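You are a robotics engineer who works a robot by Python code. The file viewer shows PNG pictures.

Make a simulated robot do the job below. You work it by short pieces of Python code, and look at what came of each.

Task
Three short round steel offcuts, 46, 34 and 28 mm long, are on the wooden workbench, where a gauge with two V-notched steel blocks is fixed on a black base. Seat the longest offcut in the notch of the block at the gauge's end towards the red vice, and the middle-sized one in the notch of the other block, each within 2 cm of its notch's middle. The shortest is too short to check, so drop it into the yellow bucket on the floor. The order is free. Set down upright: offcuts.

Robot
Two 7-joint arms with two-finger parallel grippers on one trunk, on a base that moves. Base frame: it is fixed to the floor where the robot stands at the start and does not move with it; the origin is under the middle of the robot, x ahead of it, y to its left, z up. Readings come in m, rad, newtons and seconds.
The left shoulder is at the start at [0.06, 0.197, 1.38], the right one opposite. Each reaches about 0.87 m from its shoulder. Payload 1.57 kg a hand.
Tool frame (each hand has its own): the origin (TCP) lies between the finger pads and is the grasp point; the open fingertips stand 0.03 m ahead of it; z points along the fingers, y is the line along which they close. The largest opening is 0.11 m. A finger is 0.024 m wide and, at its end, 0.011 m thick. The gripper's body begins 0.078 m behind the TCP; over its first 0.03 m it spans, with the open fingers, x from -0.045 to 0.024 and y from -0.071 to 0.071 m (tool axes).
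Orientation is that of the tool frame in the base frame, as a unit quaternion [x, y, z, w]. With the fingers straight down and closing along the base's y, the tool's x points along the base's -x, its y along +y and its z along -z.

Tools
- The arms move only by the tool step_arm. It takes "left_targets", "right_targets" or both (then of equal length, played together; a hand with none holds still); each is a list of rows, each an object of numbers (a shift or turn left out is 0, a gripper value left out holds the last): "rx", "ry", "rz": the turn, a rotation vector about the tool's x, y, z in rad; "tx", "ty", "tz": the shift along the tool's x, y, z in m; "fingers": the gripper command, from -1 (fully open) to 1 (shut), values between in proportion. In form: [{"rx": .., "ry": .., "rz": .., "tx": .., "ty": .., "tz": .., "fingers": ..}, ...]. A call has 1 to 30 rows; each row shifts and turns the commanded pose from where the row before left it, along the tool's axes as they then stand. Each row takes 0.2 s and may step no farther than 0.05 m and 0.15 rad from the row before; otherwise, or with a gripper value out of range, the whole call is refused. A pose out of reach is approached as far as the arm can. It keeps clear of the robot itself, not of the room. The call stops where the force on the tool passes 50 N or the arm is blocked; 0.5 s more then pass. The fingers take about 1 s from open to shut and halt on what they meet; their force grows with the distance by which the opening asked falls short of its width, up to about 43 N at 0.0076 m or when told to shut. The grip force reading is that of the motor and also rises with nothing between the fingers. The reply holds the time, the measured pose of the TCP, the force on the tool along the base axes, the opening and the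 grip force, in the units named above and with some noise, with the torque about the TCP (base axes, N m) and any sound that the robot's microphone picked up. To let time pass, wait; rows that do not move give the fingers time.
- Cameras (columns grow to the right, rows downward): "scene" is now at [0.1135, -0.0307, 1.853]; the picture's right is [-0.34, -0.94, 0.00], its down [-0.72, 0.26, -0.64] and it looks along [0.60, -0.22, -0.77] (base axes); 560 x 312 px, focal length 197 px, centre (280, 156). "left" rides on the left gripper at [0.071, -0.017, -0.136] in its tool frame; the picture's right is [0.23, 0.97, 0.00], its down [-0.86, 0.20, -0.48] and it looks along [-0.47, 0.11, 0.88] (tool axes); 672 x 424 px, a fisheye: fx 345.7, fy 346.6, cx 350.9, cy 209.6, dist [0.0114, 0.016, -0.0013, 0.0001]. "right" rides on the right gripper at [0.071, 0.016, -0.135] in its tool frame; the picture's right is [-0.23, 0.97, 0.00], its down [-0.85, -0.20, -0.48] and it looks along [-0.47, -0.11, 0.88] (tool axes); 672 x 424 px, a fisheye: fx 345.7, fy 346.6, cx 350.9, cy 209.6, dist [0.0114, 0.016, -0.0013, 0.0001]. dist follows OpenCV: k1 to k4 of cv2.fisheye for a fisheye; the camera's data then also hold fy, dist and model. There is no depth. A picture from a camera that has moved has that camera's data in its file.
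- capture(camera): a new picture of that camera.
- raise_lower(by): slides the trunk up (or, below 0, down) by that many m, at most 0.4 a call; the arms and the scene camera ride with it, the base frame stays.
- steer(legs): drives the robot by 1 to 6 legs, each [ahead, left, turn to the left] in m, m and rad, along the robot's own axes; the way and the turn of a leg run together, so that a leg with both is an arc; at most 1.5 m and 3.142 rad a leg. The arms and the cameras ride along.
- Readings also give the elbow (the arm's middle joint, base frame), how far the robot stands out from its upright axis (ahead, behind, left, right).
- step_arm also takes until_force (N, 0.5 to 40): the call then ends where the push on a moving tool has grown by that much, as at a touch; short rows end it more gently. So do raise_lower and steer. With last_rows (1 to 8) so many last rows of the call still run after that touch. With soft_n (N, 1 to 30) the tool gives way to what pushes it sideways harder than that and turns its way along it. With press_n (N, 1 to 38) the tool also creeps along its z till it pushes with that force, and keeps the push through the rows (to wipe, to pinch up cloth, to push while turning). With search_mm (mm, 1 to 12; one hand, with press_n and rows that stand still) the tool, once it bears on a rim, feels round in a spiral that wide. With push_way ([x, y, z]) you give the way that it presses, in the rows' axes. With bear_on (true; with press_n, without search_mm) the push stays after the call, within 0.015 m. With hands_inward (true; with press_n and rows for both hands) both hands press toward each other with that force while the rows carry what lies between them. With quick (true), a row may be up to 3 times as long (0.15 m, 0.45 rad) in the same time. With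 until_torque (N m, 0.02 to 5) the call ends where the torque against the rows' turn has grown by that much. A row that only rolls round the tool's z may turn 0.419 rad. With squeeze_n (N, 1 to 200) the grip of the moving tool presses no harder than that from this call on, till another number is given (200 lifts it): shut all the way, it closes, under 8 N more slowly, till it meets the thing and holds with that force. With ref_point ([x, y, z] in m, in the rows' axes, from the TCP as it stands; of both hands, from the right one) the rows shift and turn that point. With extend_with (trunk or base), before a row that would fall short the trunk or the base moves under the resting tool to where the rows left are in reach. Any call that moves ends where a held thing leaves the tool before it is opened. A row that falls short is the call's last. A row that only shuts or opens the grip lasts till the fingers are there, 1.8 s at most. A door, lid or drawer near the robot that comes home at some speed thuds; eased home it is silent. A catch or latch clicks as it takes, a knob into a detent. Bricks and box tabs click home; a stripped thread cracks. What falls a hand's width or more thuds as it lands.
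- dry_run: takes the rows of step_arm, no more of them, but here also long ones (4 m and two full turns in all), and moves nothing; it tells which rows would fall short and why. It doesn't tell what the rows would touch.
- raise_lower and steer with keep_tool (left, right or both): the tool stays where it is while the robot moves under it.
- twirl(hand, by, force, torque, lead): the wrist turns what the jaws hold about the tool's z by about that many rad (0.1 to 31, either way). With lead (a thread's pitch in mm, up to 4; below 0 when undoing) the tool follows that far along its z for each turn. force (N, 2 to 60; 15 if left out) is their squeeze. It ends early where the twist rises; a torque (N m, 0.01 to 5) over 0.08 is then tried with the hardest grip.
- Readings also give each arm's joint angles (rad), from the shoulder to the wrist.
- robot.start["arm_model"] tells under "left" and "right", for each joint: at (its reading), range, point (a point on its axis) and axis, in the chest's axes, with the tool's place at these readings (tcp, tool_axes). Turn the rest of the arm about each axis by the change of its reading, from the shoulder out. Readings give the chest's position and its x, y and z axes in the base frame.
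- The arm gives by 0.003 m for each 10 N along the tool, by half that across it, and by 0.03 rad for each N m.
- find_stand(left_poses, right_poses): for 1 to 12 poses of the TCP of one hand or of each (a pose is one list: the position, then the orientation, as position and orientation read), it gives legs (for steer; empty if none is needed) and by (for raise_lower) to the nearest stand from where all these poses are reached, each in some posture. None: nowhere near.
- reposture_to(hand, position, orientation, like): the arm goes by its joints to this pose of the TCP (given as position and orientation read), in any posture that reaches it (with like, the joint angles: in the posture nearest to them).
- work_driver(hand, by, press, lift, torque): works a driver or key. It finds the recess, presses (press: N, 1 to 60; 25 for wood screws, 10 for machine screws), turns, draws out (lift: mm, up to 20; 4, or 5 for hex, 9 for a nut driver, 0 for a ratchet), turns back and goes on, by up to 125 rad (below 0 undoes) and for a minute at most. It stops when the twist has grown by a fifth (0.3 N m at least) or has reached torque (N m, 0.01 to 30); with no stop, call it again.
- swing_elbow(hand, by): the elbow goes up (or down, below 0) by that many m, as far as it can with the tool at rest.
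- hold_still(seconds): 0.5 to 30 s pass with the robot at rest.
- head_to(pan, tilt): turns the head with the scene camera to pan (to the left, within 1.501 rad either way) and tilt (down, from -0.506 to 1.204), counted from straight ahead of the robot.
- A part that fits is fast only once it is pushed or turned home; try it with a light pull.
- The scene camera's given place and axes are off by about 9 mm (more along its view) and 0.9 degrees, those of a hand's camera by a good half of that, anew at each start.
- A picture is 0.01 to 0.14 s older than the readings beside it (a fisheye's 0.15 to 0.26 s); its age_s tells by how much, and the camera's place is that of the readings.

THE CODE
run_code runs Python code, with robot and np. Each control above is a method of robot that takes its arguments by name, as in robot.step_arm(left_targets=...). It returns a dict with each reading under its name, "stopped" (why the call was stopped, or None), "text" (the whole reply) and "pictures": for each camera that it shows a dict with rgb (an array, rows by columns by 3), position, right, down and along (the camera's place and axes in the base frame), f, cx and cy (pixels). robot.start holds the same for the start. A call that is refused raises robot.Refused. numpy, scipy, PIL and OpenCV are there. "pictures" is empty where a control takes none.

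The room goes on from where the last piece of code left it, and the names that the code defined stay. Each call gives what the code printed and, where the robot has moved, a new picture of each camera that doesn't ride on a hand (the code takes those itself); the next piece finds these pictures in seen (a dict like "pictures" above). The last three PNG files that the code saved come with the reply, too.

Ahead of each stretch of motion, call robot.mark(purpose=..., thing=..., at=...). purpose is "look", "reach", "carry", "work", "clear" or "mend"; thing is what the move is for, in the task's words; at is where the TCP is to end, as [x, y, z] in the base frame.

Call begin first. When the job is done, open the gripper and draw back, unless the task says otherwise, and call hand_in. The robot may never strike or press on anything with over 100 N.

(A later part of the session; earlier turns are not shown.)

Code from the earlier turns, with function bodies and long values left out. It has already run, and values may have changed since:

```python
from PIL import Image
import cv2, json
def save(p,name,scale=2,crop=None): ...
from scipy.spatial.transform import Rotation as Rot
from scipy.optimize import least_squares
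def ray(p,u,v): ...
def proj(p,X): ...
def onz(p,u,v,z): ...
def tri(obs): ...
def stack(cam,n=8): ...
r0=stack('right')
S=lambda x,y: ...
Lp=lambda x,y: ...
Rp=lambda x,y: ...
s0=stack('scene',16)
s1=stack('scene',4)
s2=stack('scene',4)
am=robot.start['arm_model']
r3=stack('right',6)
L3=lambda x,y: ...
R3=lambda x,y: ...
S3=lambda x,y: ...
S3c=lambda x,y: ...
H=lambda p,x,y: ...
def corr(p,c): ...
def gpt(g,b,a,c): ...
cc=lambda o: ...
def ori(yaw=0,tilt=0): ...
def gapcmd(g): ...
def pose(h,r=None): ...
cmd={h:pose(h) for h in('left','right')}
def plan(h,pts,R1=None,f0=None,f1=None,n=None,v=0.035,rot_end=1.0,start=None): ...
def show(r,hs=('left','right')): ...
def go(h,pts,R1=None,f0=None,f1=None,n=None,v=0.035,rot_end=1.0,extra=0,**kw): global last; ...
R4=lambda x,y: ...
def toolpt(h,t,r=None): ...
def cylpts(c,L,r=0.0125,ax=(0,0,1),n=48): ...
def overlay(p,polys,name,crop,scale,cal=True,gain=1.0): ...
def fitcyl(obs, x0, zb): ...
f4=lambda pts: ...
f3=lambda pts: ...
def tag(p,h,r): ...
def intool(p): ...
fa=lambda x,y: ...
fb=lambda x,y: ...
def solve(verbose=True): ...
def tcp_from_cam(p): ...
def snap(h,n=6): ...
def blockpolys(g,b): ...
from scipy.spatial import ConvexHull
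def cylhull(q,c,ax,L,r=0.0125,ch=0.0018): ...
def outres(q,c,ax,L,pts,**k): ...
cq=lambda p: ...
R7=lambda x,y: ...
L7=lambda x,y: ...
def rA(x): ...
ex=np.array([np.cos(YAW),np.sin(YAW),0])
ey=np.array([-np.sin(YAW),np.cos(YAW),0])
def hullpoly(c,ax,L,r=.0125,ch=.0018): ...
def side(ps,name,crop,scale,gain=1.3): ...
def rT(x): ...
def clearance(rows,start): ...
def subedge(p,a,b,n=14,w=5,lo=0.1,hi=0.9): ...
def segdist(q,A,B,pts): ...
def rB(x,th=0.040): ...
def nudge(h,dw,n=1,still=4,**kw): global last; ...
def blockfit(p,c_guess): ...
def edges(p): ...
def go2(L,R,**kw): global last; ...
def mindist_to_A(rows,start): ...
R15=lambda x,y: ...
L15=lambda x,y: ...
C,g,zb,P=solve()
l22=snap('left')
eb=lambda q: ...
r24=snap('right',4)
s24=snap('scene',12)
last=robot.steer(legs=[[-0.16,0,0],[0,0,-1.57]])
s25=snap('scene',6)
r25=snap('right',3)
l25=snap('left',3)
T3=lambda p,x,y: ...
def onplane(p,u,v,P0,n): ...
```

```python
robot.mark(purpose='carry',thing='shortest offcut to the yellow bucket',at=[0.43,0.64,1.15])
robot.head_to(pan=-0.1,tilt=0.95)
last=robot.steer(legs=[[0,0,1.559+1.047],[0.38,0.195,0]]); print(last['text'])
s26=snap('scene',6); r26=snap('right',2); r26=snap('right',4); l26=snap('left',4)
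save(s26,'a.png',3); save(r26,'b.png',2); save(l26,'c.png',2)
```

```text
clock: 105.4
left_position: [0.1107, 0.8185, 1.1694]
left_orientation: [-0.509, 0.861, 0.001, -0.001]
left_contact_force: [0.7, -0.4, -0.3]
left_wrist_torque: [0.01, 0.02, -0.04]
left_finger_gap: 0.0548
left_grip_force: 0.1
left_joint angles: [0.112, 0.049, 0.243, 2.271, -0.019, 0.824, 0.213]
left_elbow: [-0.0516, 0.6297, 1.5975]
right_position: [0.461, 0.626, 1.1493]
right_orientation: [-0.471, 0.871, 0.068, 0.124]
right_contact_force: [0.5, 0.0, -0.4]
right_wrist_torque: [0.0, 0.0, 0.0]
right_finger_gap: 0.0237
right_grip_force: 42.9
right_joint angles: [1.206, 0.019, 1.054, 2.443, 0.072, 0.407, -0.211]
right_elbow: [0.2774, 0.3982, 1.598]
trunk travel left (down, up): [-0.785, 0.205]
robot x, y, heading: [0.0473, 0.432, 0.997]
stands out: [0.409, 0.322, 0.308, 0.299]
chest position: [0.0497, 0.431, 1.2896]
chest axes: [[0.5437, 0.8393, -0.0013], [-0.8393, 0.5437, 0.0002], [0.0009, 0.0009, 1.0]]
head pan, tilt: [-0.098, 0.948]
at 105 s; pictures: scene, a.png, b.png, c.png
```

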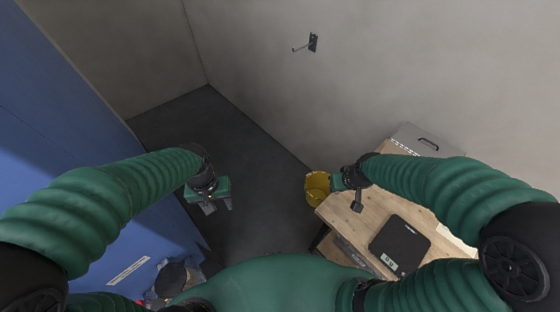

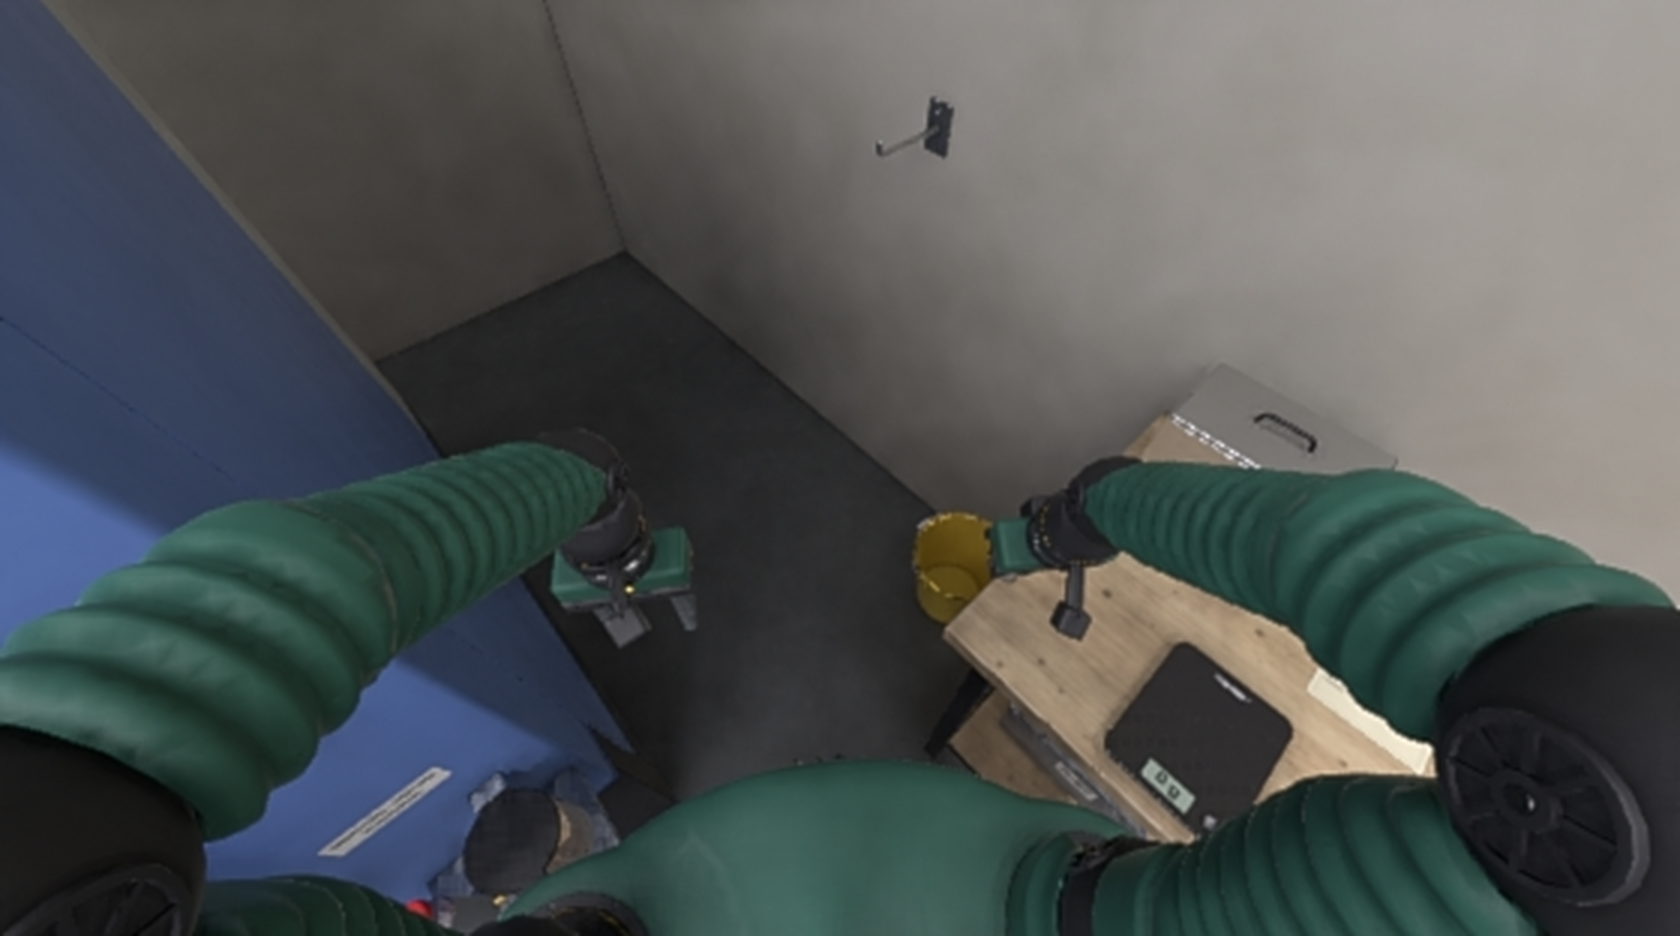

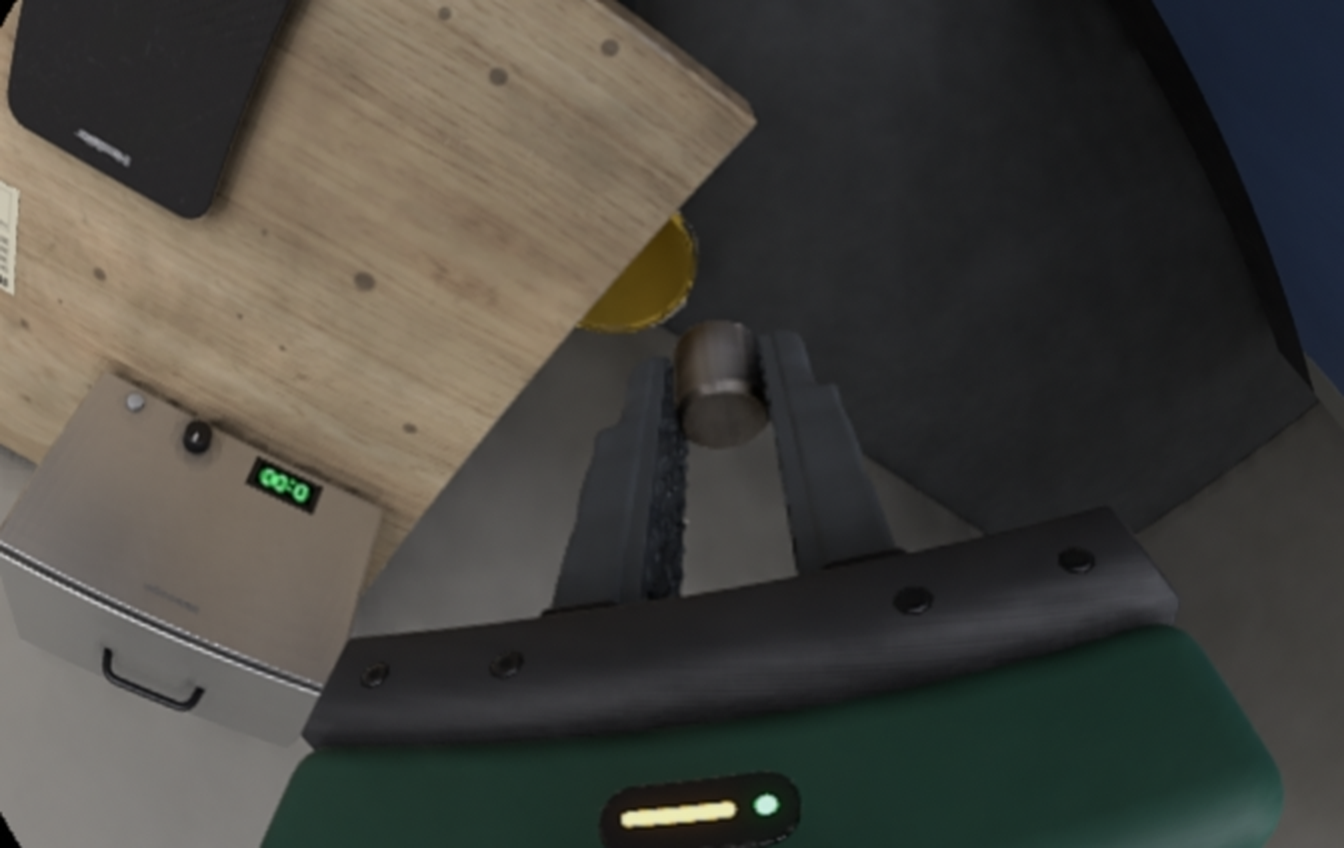

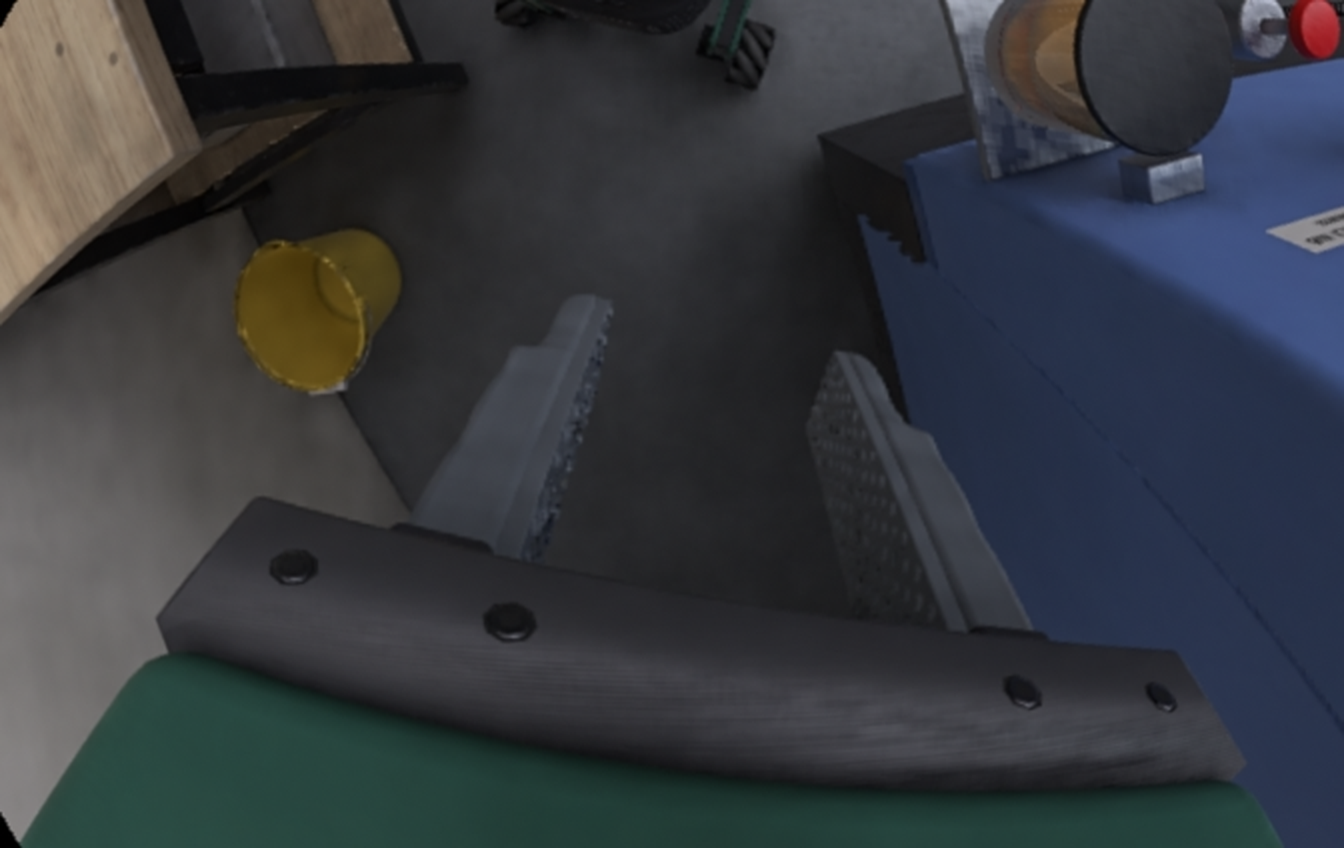

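```python
s26['cam']='s'
rimL=[(237,305),(245,268),(275,243),(310,252),(345,285),(366,330),(355,372),(318,392),(275,378),(248,345)]
rimR=[(697,260),(690,228),(688,297),(660,323),(625,333),(590,328)]
rimS=[(915,552),(925,522),(955,512),(985,519),(922,580)]
def circ(x,n=300):
    t=np.linspace(0,2*np.pi,n); return np.stack([x[0]+x[3]*np.cos(t),x[1]+x[3]*np.sin(t),x[2]+0*t],1)
def rr(x):
    o=[]
    for p,pts,sc in((l26,rimL,2),(r26,rimR,2),(s26,rimS,3)):
        E=ConvexHull(proj(cq(p),circ(x))).equations; o+=[np.max(E[:,:2]@(np.array(pt)/sc)+E[:,2]) for pt in pts]
    return o
s=least_squares(rr,[0.88,1.0,0.3,0.14],x_scale=.01); print('rim',s.x,np.round(s.fun,1)); rim=s.x
H2=lambda p,x,y:(cq(p),x/2,y/2)
print('machine foot',onz(*H2(l26,818,137),0),onz(*T3(s26,678,800),0))
print('blue corner',tri([H2(l26,905,162),T3(s26,620,775),T3(s1,712,672)]))
print('lube shelf front right',tri([T3(s1,699,684),H2(l26,941,0)]),'back right',tri([H2(l26,988,179),T3(s26,578,770)]))
print('lube lid',tri([H2(l26,1155,55),T3(s26,513,842),T3(s1,649,625)]),'knob',tri([H2(l26,1316,27),T3(s26,418,910),T3(s1,585,633)]))
print('bench foot',tri([H2(l26,463,75),T3(s26,930,752)]),'corner',tri([H2(l26,172,157),H2(r26,753,121),T3(s26,946,629)]))
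for uv in [(775,35),(755,88),(725,80),(497,15),(520,28)]:
    w=onz(*H2(l26,*uv),0.06); print('wheel',Rot.from_euler('z',-0.997).apply(w-[0.0473,0.432,0]))
print('hook',tri([T3(s26,880,150),T3(s1,1044,311)]))
print('cleaner',tri([T3(s26,1172,415),T3(s1,1208,541)]),tri([T3(s26,1220,363),T3(s1,1283,522)]))
```

```text
rim [0.8773 0.9058 0.2692 0.1379] [-0.8  0.4  2.  -1.  -2.4  0.6  0.9  0.5 -0.3 -1.1 -1.   0.9 -0.3  0.3
  0.6  0.  -0.4  0.1 -0.5 -0.3  1.2]
machine foot [-0.0839  0.9168  0.    ] [-0.0855  0.9305  0.    ]
blue corner (array([-0.0713,  0.8767,  0.636 ]), [array([-2.3, -0.7]), array([-0.1, -0.1]), array([-0.6, -0.1])])
lube shelf front right (array([-0.0764,  0.7366,  0.8227]), [array([-0.3, -0.1]), array([-1.1, -0.2])]) back right (array([-0.0886,  0.8666,  0.8133]), [array([-2.1, -1.9]), array([-1. , -0.3])])
lube lid (array([-0.1404,  0.7827,  0.9692]), [array([-0.4, -0.1]), array([ 0.1, -0. ]), array([-0.2, -0.1])]) knob (array([-0.2382,  0.7741,  0.9931]), [array([-1.9,  1.6]), array([-1.8,  2.8]), array([ 0.8, -0.6])])
bench foot (array([ 0.5147,  0.6058, -0.0156]), [array([ 0.7, -0.9]), array([ 0.1, -0.6])]) corner (array([0.4445, 0.6671, 0.8962]), [array([ 0.7, -1.3]), array([0.7, 1.4]), array([ 0.2, -0. ])])
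wheel [0.1872 0.2332 0.06  ]
wheel [0.2874 0.2297 0.06  ]
wheel [0.2901 0.1762 0.06  ]
wheel [ 0.2795 -0.2401  0.06  ]
wheel [ 0.2937 -0.1932  0.06  ]
hook (array([0.8677, 1.3363, 1.2163]), [array([-0.1,  0.2]), array([ 0.1, -0.1])])
cleaner (array([0.8736, 0.6596, 1.0799]), [array([-0.4,  0.6]), array([ 0.4, -0.4])]) (array([1.0586, 0.6793, 1.065 ]), [array([ 0.1, -0.1]), array([-0. ,  0.1])])
at 105 s; pictures: none, as the robot has not moved
```

```python
Image.fromarray(np.concatenate([np.clip(p['rgb'][:60,220:560]*2.0,0,255).astype(np.uint8) for p in (r0,r3,l22,l26)],0)).resize((1700,1200),Image.LANCZOS).save('a.png')
def torob(w,xy,h): return Rot.from_euler('z',-h).apply(np.array(w)-[xy[0],xy[1],0])
for z in (1.15,1.25,1.35):
    print(z,[torob(onz(*T3(s26,*uv),z),(0.0497,0.431),0.996)[:2].round(3).tolist() for uv in[(860,760),(960,770),(1030,800),(740,782),(620,845)]])
for n,w in dict(benchc=[0.4445,0.667,0.9],foot=[0.512,0.59,0],shelfc=[0.514,0.60,.2],lube=[-0.076,0.737,.82],lid=[-0.14,0.783,.97],mach=[-0.071,0.877,.6],bucket=rim[:3]).items(): print(n,torob(w,(0.0473,0.432),0.997))
print(json.dumps(am['left'],default=lambda o:o.tolist()))
```

```text
1.15 [[0.207, -0.039], [0.189, -0.13], [0.159, -0.188], [0.2, 0.073], [0.161, 0.177]]
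1.25 [[0.191, -0.033], [0.176, -0.11], [0.151, -0.158], [0.185, 0.06], [0.153, 0.146]]
1.35 [[0.175, -0.028], [0.163, -0.09], [0.142, -0.128], [0.17, 0.047], [0.144, 0.116]]
benchc [ 0.413 -0.206  0.9  ]
foot [ 0.3849 -0.3045  0.    ]
shelfc [ 0.3944 -0.3008  0.2   ]
lube [0.1892 0.2691 0.82  ]
lid [0.1931 0.3478 0.97  ]
mach [0.3095 0.3409 0.6   ]
bucket [ 0.8485 -0.4399  0.2692]
{"at": [-0.19967, 0.57282, 0.1103, 1.61216, -0.07313, 0.95923, 0.33441], "range": [[-2.25147, 2.25147], [-0.31416, 2.70526], [-2.56563, 2.56563], [0.03491, 2.56563], [-2.86234, 2.86234], [-2.00713, 2.00713], [-3.00197, 3.00197]], "point": [[0.0575, 0.1981, -0.0991], [0.0574, 0.1982, 0.0009], [0.1067, 0.1883, 0.0793], [0.2502, 0.1553, 0.2432], [0.3469, 0.1244, 0.2157], [0.51, 0.0678, 0.0955], [0.5102, 0.0677, 0.0255]], "axis": [[-0.0019, 0.0007, 1.0], [0.1984, 0.9801, -0.0003], [-0.5297, 0.1069, -0.8414], [0.2879, 0.9558, -0.0598], [-0.7752, 0.2693, 0.5714], [0.3283, 0.9446, 0.0002], [-0.0032, 0.0009, 1.0]], "slides": [false, false, false, false, false, false, false], "tcp": [0.5108, 0.0676, -0.1475], "tool_axes": [[-1.0, 0.0, -0.0032], [0.0, 1.0, -0.0009], [0.0032, -0.0009, -1.0]]}
at 105 s; pictures: a.png
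```

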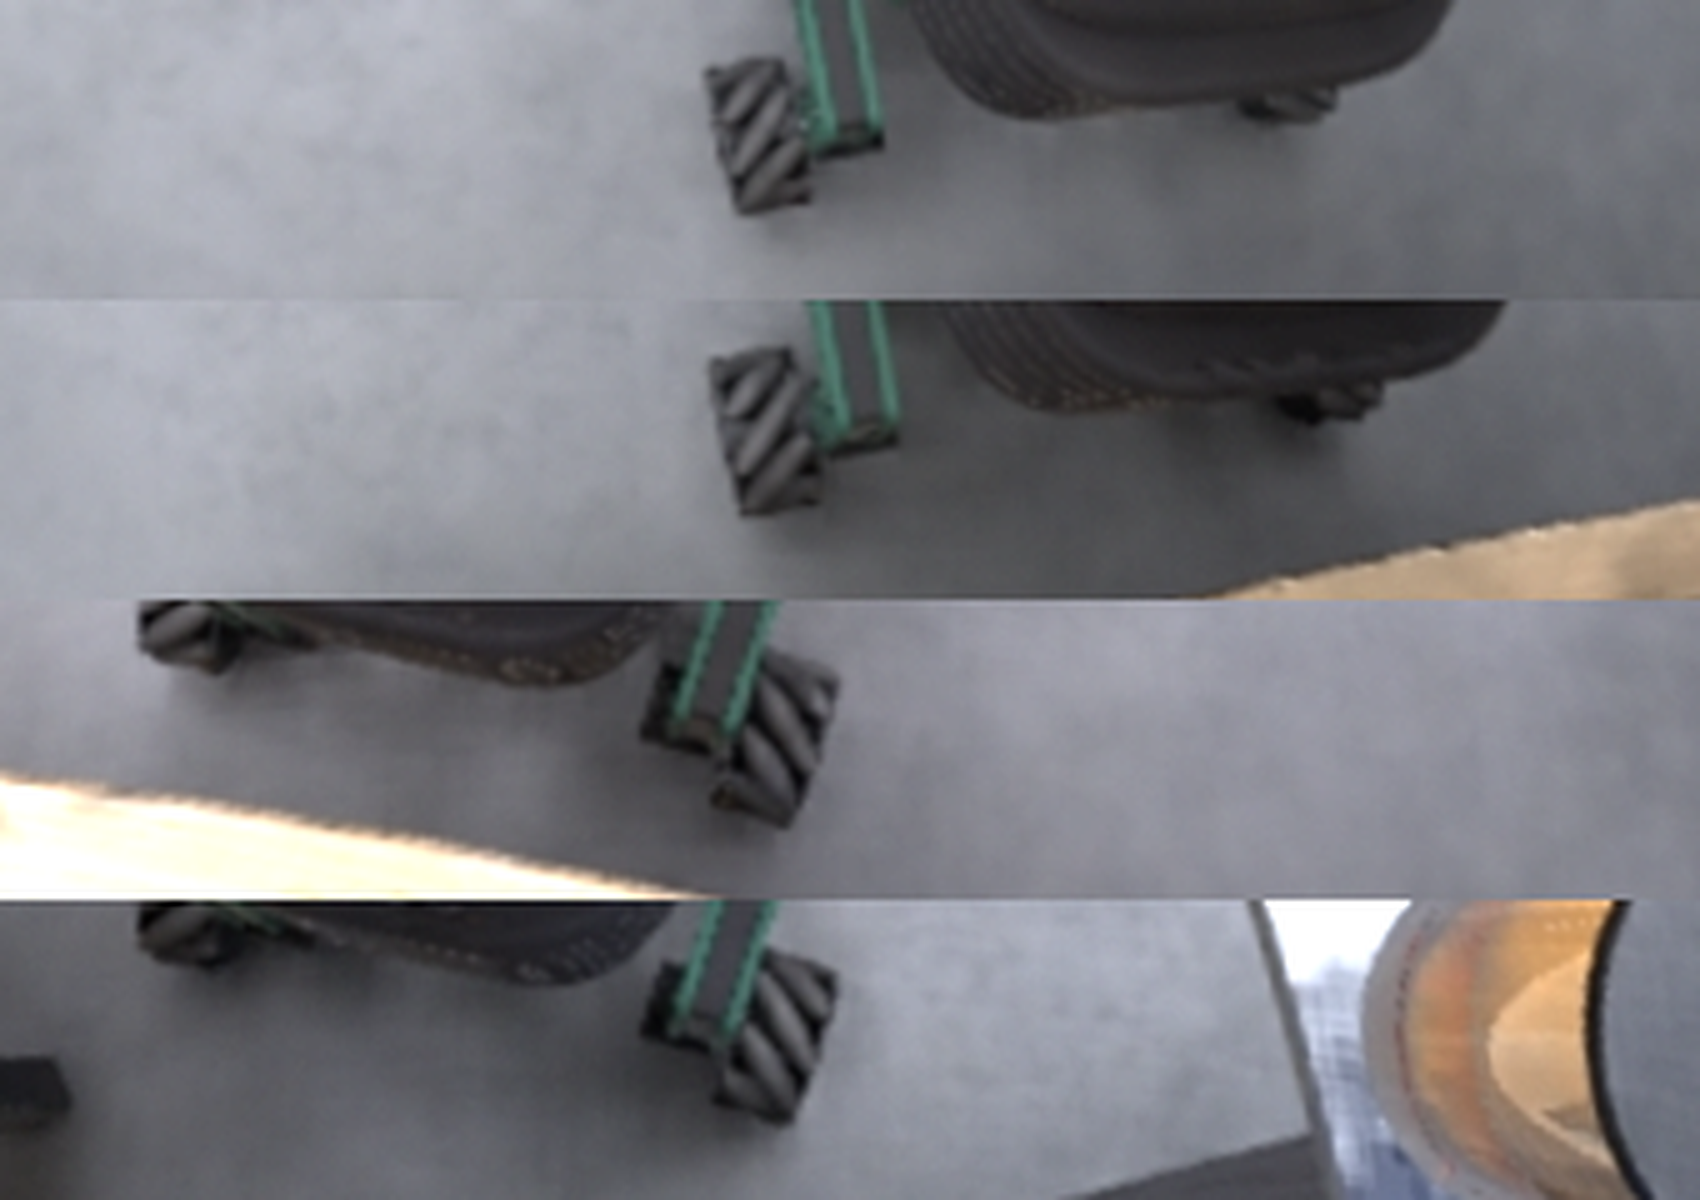

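```python
def vline(obs):
    # vertical edge seen in several pictures -> xy
    def r(x): return [segdist(p,[x[0],x[1],0.3],[x[0],x[1],1.75],[np.array([u,v])])[0] for p,u,v in obs]
    s=least_squares(r,[-0.08,0.88],x_scale=.01); return s.x,np.round(s.fun,1)
xy,f=vline([T3(s1,585,170),T3(s1,640,390),T3(s26,40,455),T3(s26,160,527),T3(s26,480,690),H2(l26,1150,300)])
print(xy,f,torob([*xy,0],(0.0473,0.432),0.997))
lat=torob([*xy,0],(0.0473,0.432),0.997)[1]
if lat>0.325:
    robot.mark(purpose='carry',thing='shortest offcut to the yellow bucket',at=[0.73,1.045,1.15])
    last=robot.steer(legs=[[0.50,0.0,0]]); print(last['text'])
    s27=snap('scene',6); r27=snap('right',2); r27=snap('right',4); l27=snap('left',4)
    save(s27,'a.png',3); save(r27,'b.png',2); save(l27,'c.png',2)
```

```text
[-0.0693  0.8754] [ 0.5  0.2  0.1 -1.7  2.   0.1] [0.3091 0.3386 0.    ]
clock: 108.5
left_position: [0.3836, 1.2351, 1.1699]
left_orientation: [-0.507, 0.862, 0.002, -0.002]
left_contact_force: [0.0, 0.2, 0.6]
left_wrist_torque: [0.0, -0.03, 0.02]
left_finger_gap: 0.0548
left_grip_force: 0.0
left_joint angles: [0.112, 0.045, 0.243, 2.274, -0.019, 0.824, 0.211]
left_elbow: [0.2171, 1.0466, 1.5967]
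right_position: [0.7325, 1.0411, 1.1482]
right_orientation: [-0.469, 0.872, 0.069, 0.125]
right_contact_force: [-0.3, -0.4, -0.7]
right_wrist_torque: [0.04, 0.01, -0.03]
right_finger_gap: 0.0237
right_grip_force: 42.9
right_joint angles: [1.206, 0.017, 1.054, 2.447, 0.077, 0.405, -0.216]
right_elbow: [0.5472, 0.8158, 1.6017]
trunk travel left (down, up): [-0.785, 0.205]
robot x, y, heading: [0.3239, 0.8471, 0.986]
stands out: [0.408, 0.328, 0.308, 0.299]
chest position: [0.3214, 0.8477, 1.2888]
chest axes: [[0.5476, 0.8368, -0.0001], [-0.8368, 0.5476, 0.0003], [0.0003, 0.0, 1.0]]
head pan, tilt: [-0.098, 0.948]
at 108 s; pictures: scene, a.png, b.png, c.png
```

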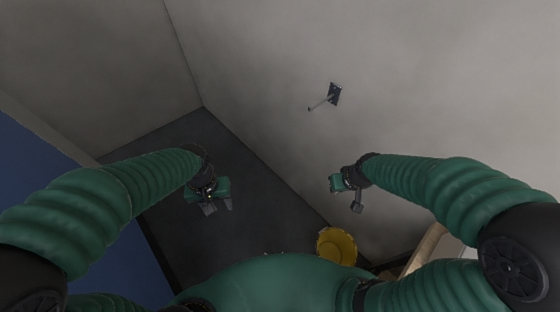

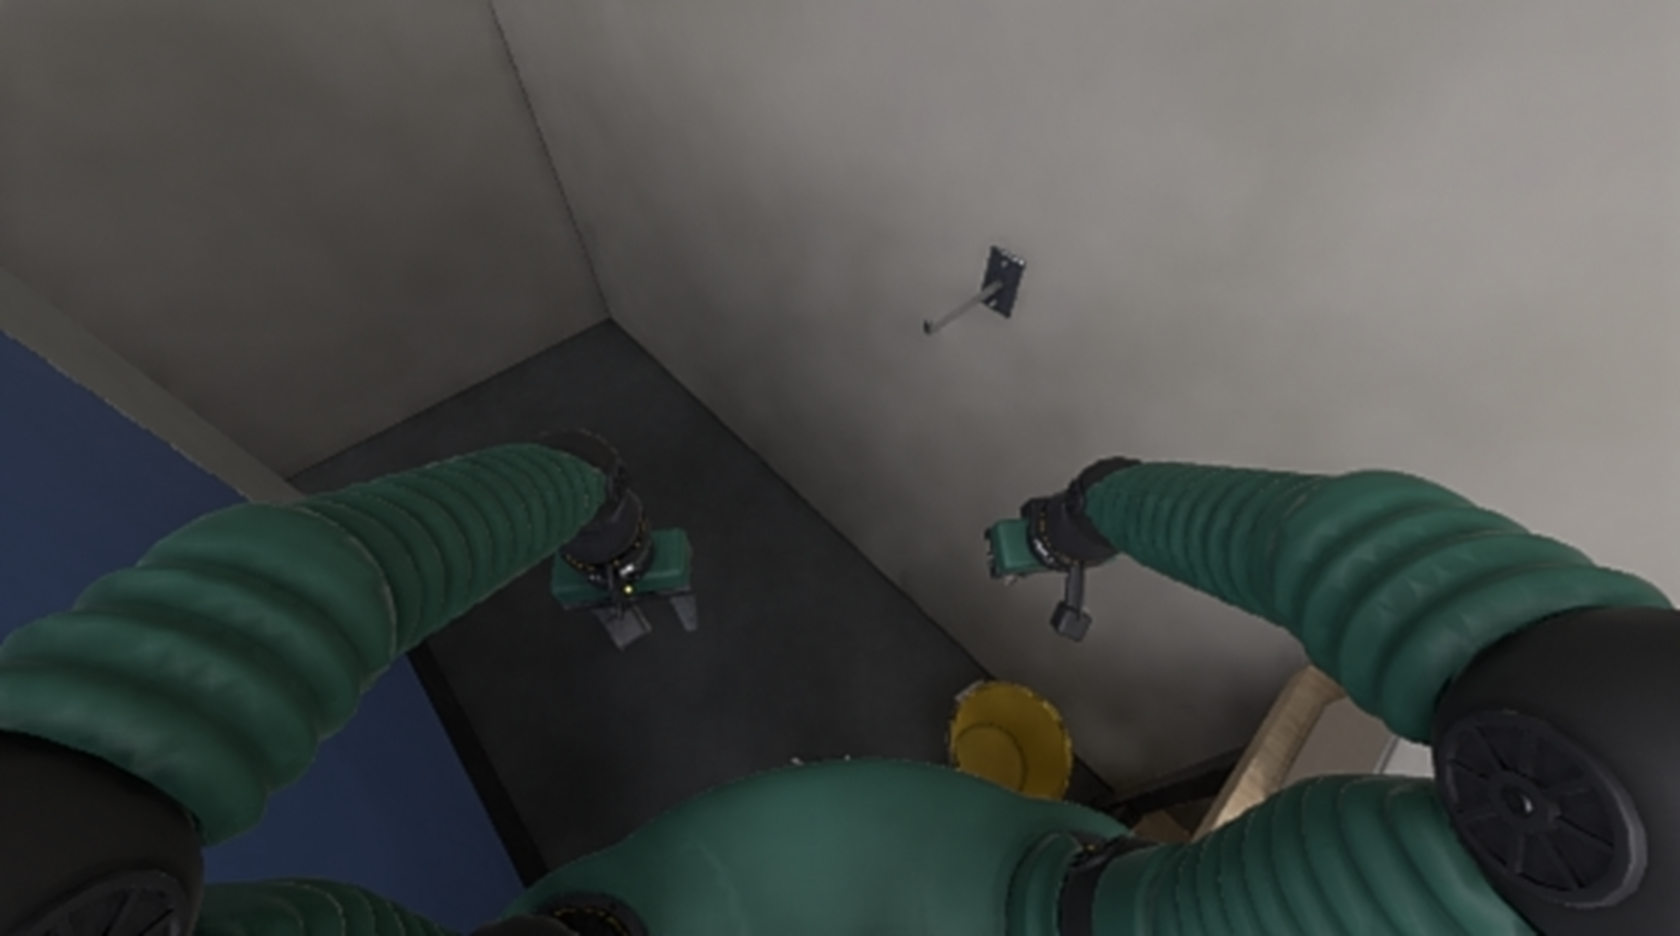

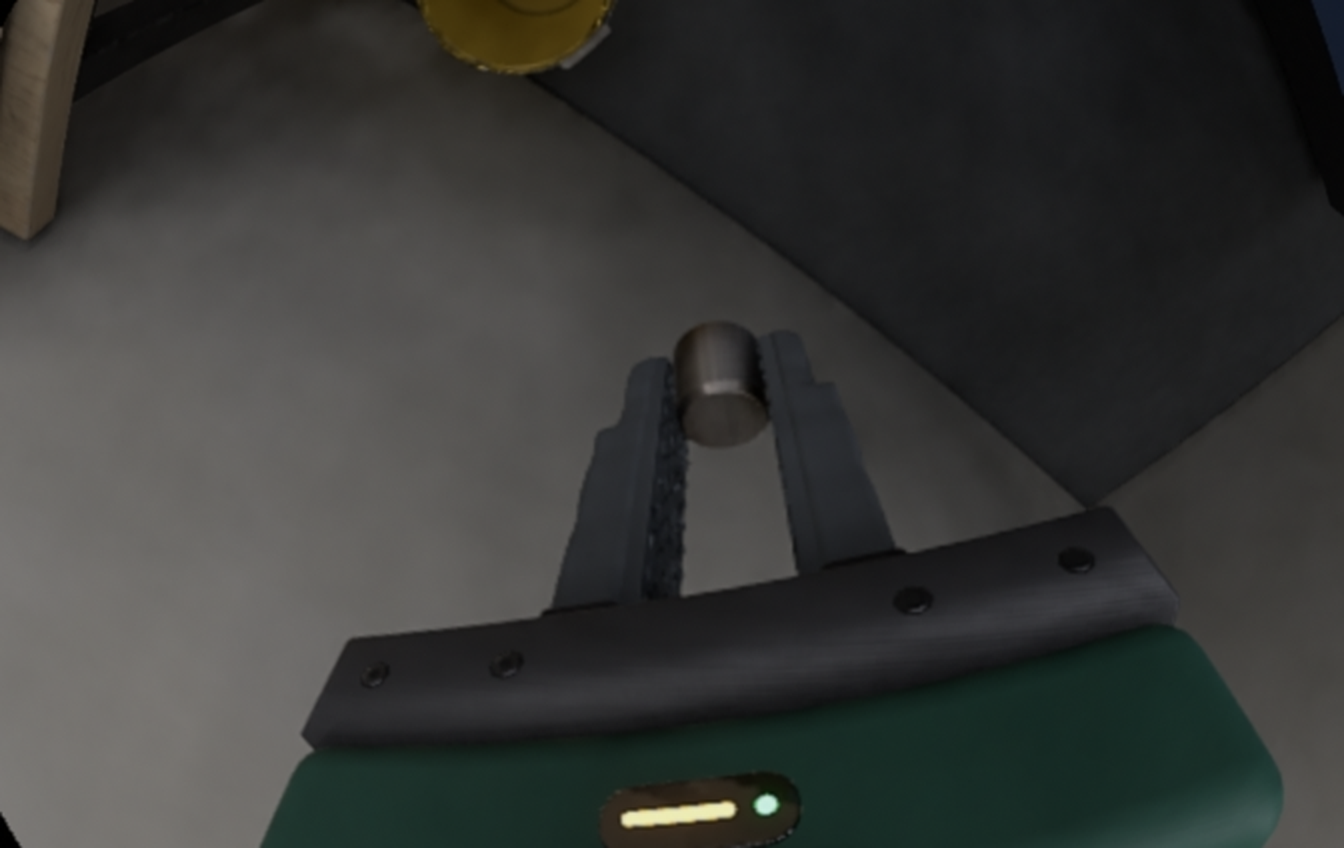

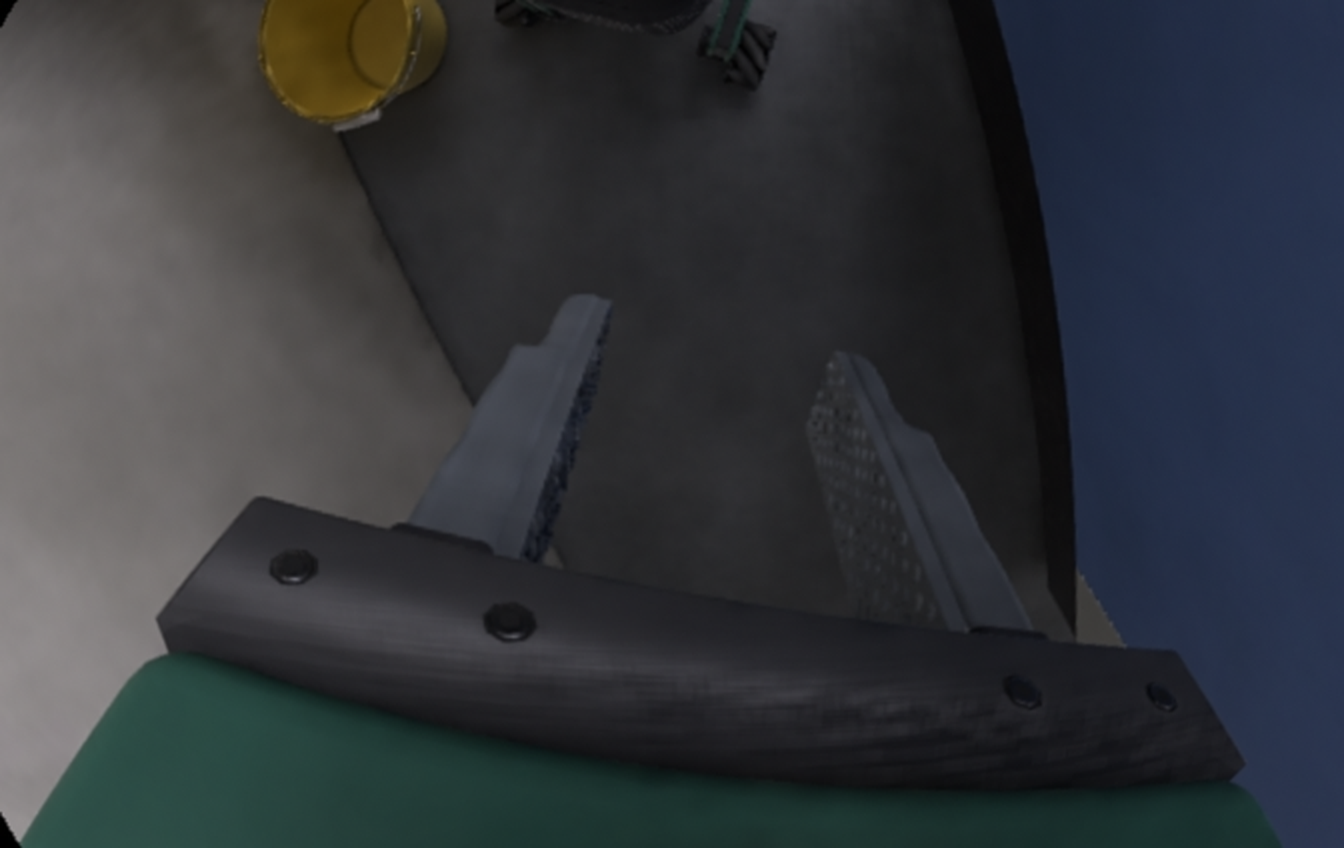

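```python
s27['cam']='s'
obsr=[(l26,rimL,2),(r26,rimR,2),(s26,rimS,3),(s27,[(948,730),(965,693),(1000,681),(1045,700),(1072,750),(1062,795)],3),(r27,[(420,5),(450,50),(510,74),(555,63),(612,5)],2),(l27,[(258,35),(275,90),(325,124),(385,97),(412,20)],2)]
def rr(x):
    o=[]
    for p,pts,sc in obsr:
        E=ConvexHull(proj(cq(p),circ(x))).equations; o+=[np.max(E[:,:2]@(np.array(pt)/sc)+E[:,2]) for pt in pts]
    return o
s=least_squares(rr,rim,x_scale=.01,loss='soft_l1'); rim=s.x; print(rim,np.abs(s.fun).mean())
cmd['right']=pose('right'); cmd['left']=pose('left')
RB=ori(0.45,np.radians(20)); dropP=np.array([rim[0]-0.012,rim[1],0.545])
ptsD=[[0.82,0.99,0.98],[dropP[0],dropP[1]+0.01,0.72],dropP]
rows,_=plan('right',ptsD,RB,v=0.045); dr=robot.dry_run(right_targets=rows)['text']; print(len(rows),dr)
if dr.startswith('every row'):
    robot.mark(purpose='carry',thing='shortest offcut to the yellow bucket',at=list(map(float,dropP-[0,0,0.09])))
    go('right',ptsD,RB,v=0.045); print(last['right_elbow'],last['right_joint angles'],last['chest position'])
    if not last['stopped']:
        last=robot.raise_lower(by=-0.09); print(last['stopped'],last['right_position'],last['right_elbow'],last['chest position'])
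    r28=snap('right',2); r28=snap('right',4)
    tp,tR=tcp_from_cam(r28); oc=tp+tR.apply([0,0,0.022])
    overlay(r28,[circ(rim),np.array([[oc[0],oc[1],z] for z in np.linspace(0.01,oc[2],20)])],'a.png',(0,0,672,424),2,gain=1.5); print(oc)
```

```text
[0.8839 0.9052 0.2611 0.1409] 0.7699085021977213
22 every row is in reach
t 114.8 stopped None
right [0.8737 0.9055 0.5449] err [ 1.799  0.302 -0.1  ] rot err [-0.0037  0.0017 -0.0019] F [-0.5, 0.1, -0.5] T [0.0, -0.01, -0.02] gap 0.0237 grip 43.2
["right joints allow a turn about the tool's z of: [2.094, 0.0]"]
[0.7451, 0.8396, 1.0814] [0.784, 2.196, 0.086, 0.873, -0.119, -0.264, -0.182] [0.3227, 0.8475, 1.2904]
None [0.8723, 0.9063, 0.4567] [0.7457, 0.8385, 0.9927] [0.3232, 0.8484, 1.2004]
[0.8788 0.9103 0.4363]
at 117 s; pictures: scene, a.png
```

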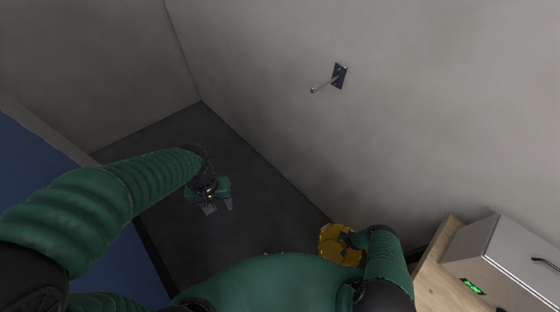

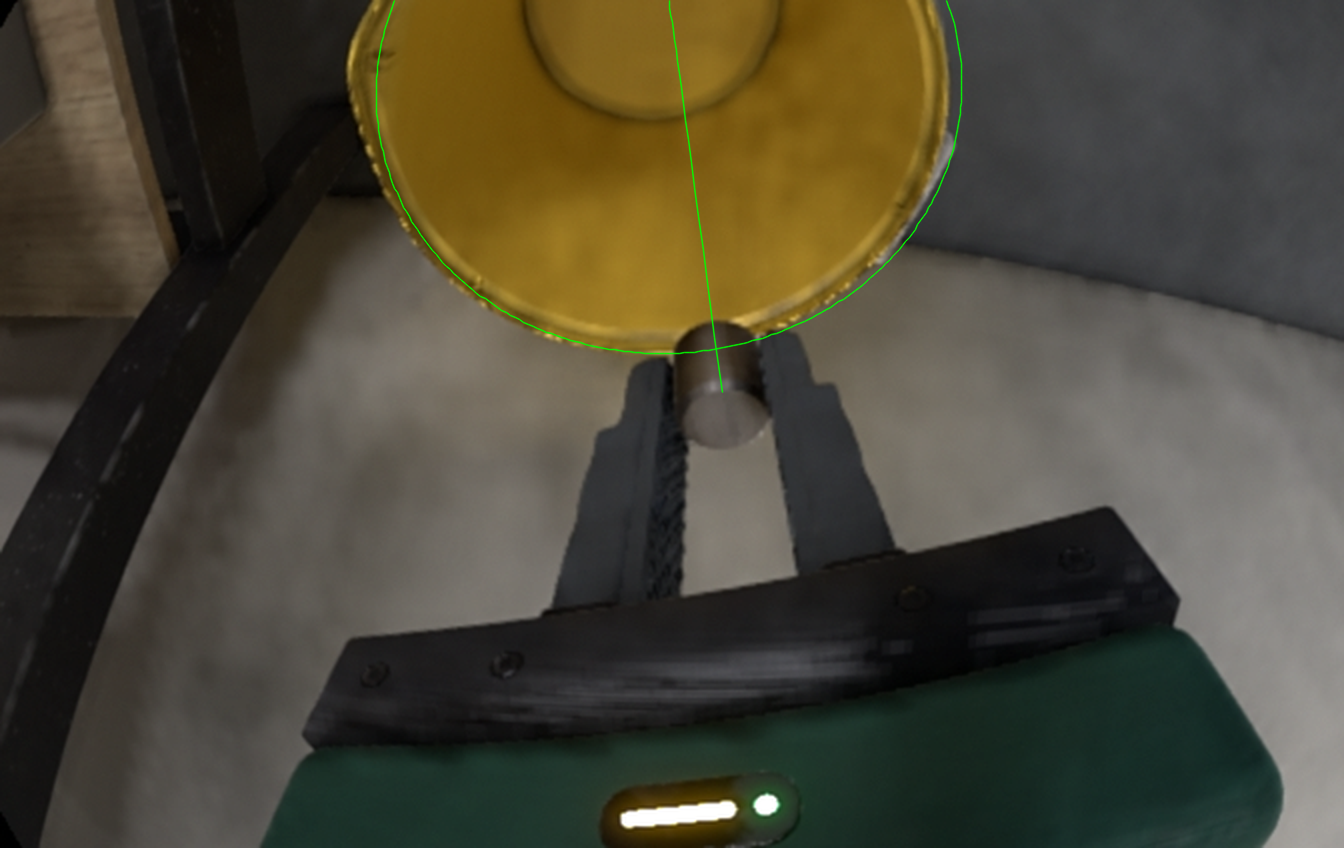

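```python
cmd['right']=(np.array(last['right_position']),RB)
backP=np.array([0.76,0.95,0.85])
robot.mark(purpose='clear',thing='shortest offcut',at=list(map(float,backP)))
last=robot.step_arm(right_targets=[{'fingers':gapcmd(0.07)},{},{}]); show(last,('right',))
r29=snap('right',2); r29=snap('right',3); save(r29,'b.png',2)
go('right',[[0.86,0.915,0.65],backP],ori(0.8,0.0),v=0.045)
r30=snap('right',2); r30=snap('right',4)
Image.fromarray(np.clip(r30['rgb']*1.5,0,255).astype(np.uint8)).resize((1344,848),Image.LANCZOS).save('a.png')
```

```text
t 117.7 stopped None
right [0.8724 0.9061 0.4564] err [ 0.1 -0.2 -0.3] rot err [-0.0023  0.0044 -0.0019] F [-0.4, -1.0, -1.1] T [-0.02, 0.0, 0.0] gap 0.07 grip 0.1
["right joints allow a turn about the tool's z of: [2.094, 0.0]", 'heard: thud']
t 121.3 stopped None
right [0.7611 0.9513 0.8491] err [ 1.1  1.3 -0.9] rot err [-0.0045  0.0003 -0.0026] F [-0.1, -0.2, 0.6] T [-0.02, -0.01, 0.01] gap 0.07 grip 0.1
["right joints allow a turn about the tool's z of: [4.538, -4.189]"]
at 121 s; pictures: scene, b.png, a.png
```

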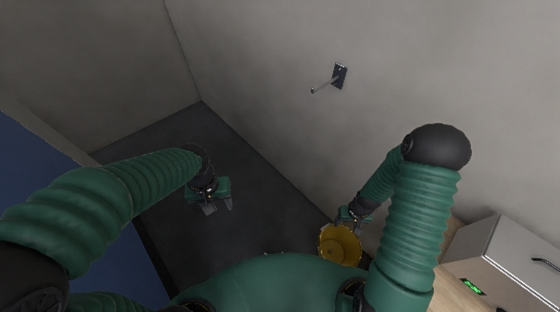

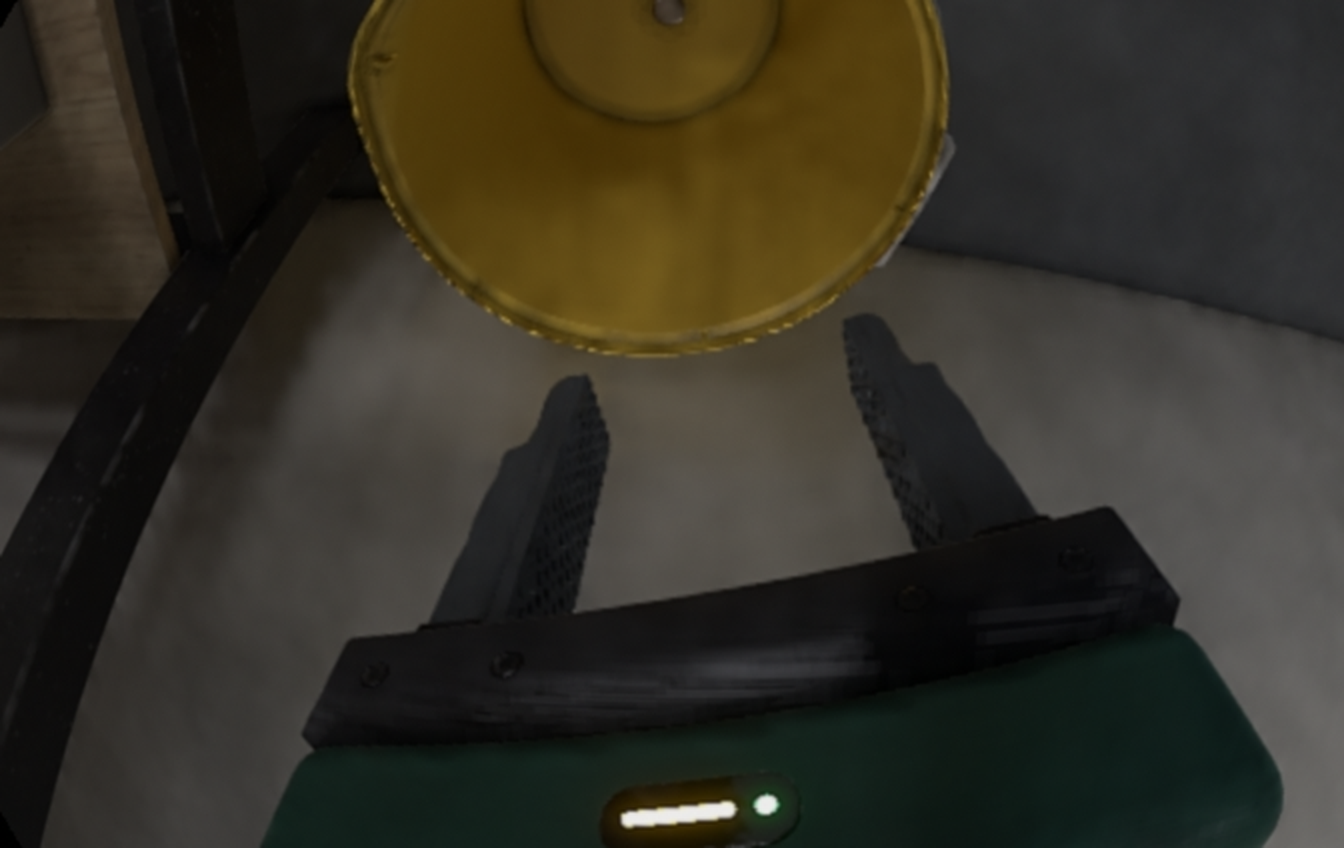

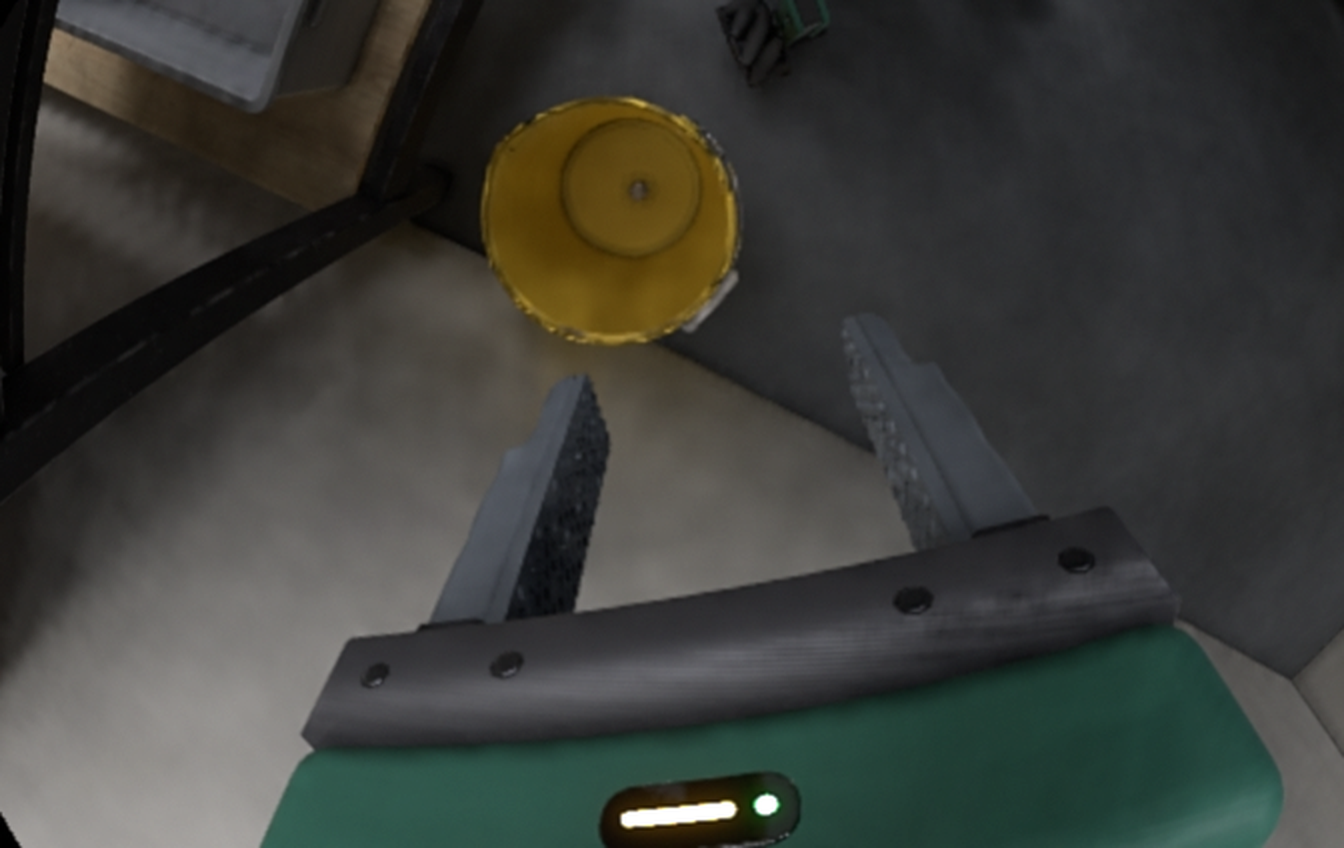

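```python
robot.mark(purpose='look',thing='offcuts in the gauge',at=list(map(float,backP)))
last=robot.head_to(pan=-1.5,tilt=0.75)
s31=snap('scene',16); s31['cam']='s'
NRc=gpt(g,-1,0,0); NLc=gpt(g,1,0,0)
uv=proj(cq(s31),np.array([NRc,NLc])); print(uv)
c=uv.mean(0).astype(int); crop=(max(c[0]-35,0),max(c[1]-35,0),min(c[0]+35,560),min(c[1]+35,312))
save(s31,'a.png',14,crop)
overlay(s31,hullpoly(NRc+[0,0,.012+.023],[0,0,1],.046)+hullpoly(NLc+[0,0,.012+.017],[0,0,1],.034),'b.png',crop,14)
# offsets from the close picture taken before leaving the bench
for n,N,L_,px in(('long',NRc,.046,(464,438)),('middle',NLc,.034,(1005,277))):
    w=onz(cq(r24),px[0]/2,px[1]/2,N[2]+0.012+L_); print(n,'top centre off notch middle, mm',np.round([(w-N)@ex*1000,(w-N)@ey*1000],1))
```

```text
[[456.8347 154.7997]
 [431.1929 174.6183]]
long top centre off notch middle, mm [-5.   3.2]
middle top centre off notch middle, mm [-3.2 -0.2]
at 123 s; pictures: scene, a.png, b.png
```

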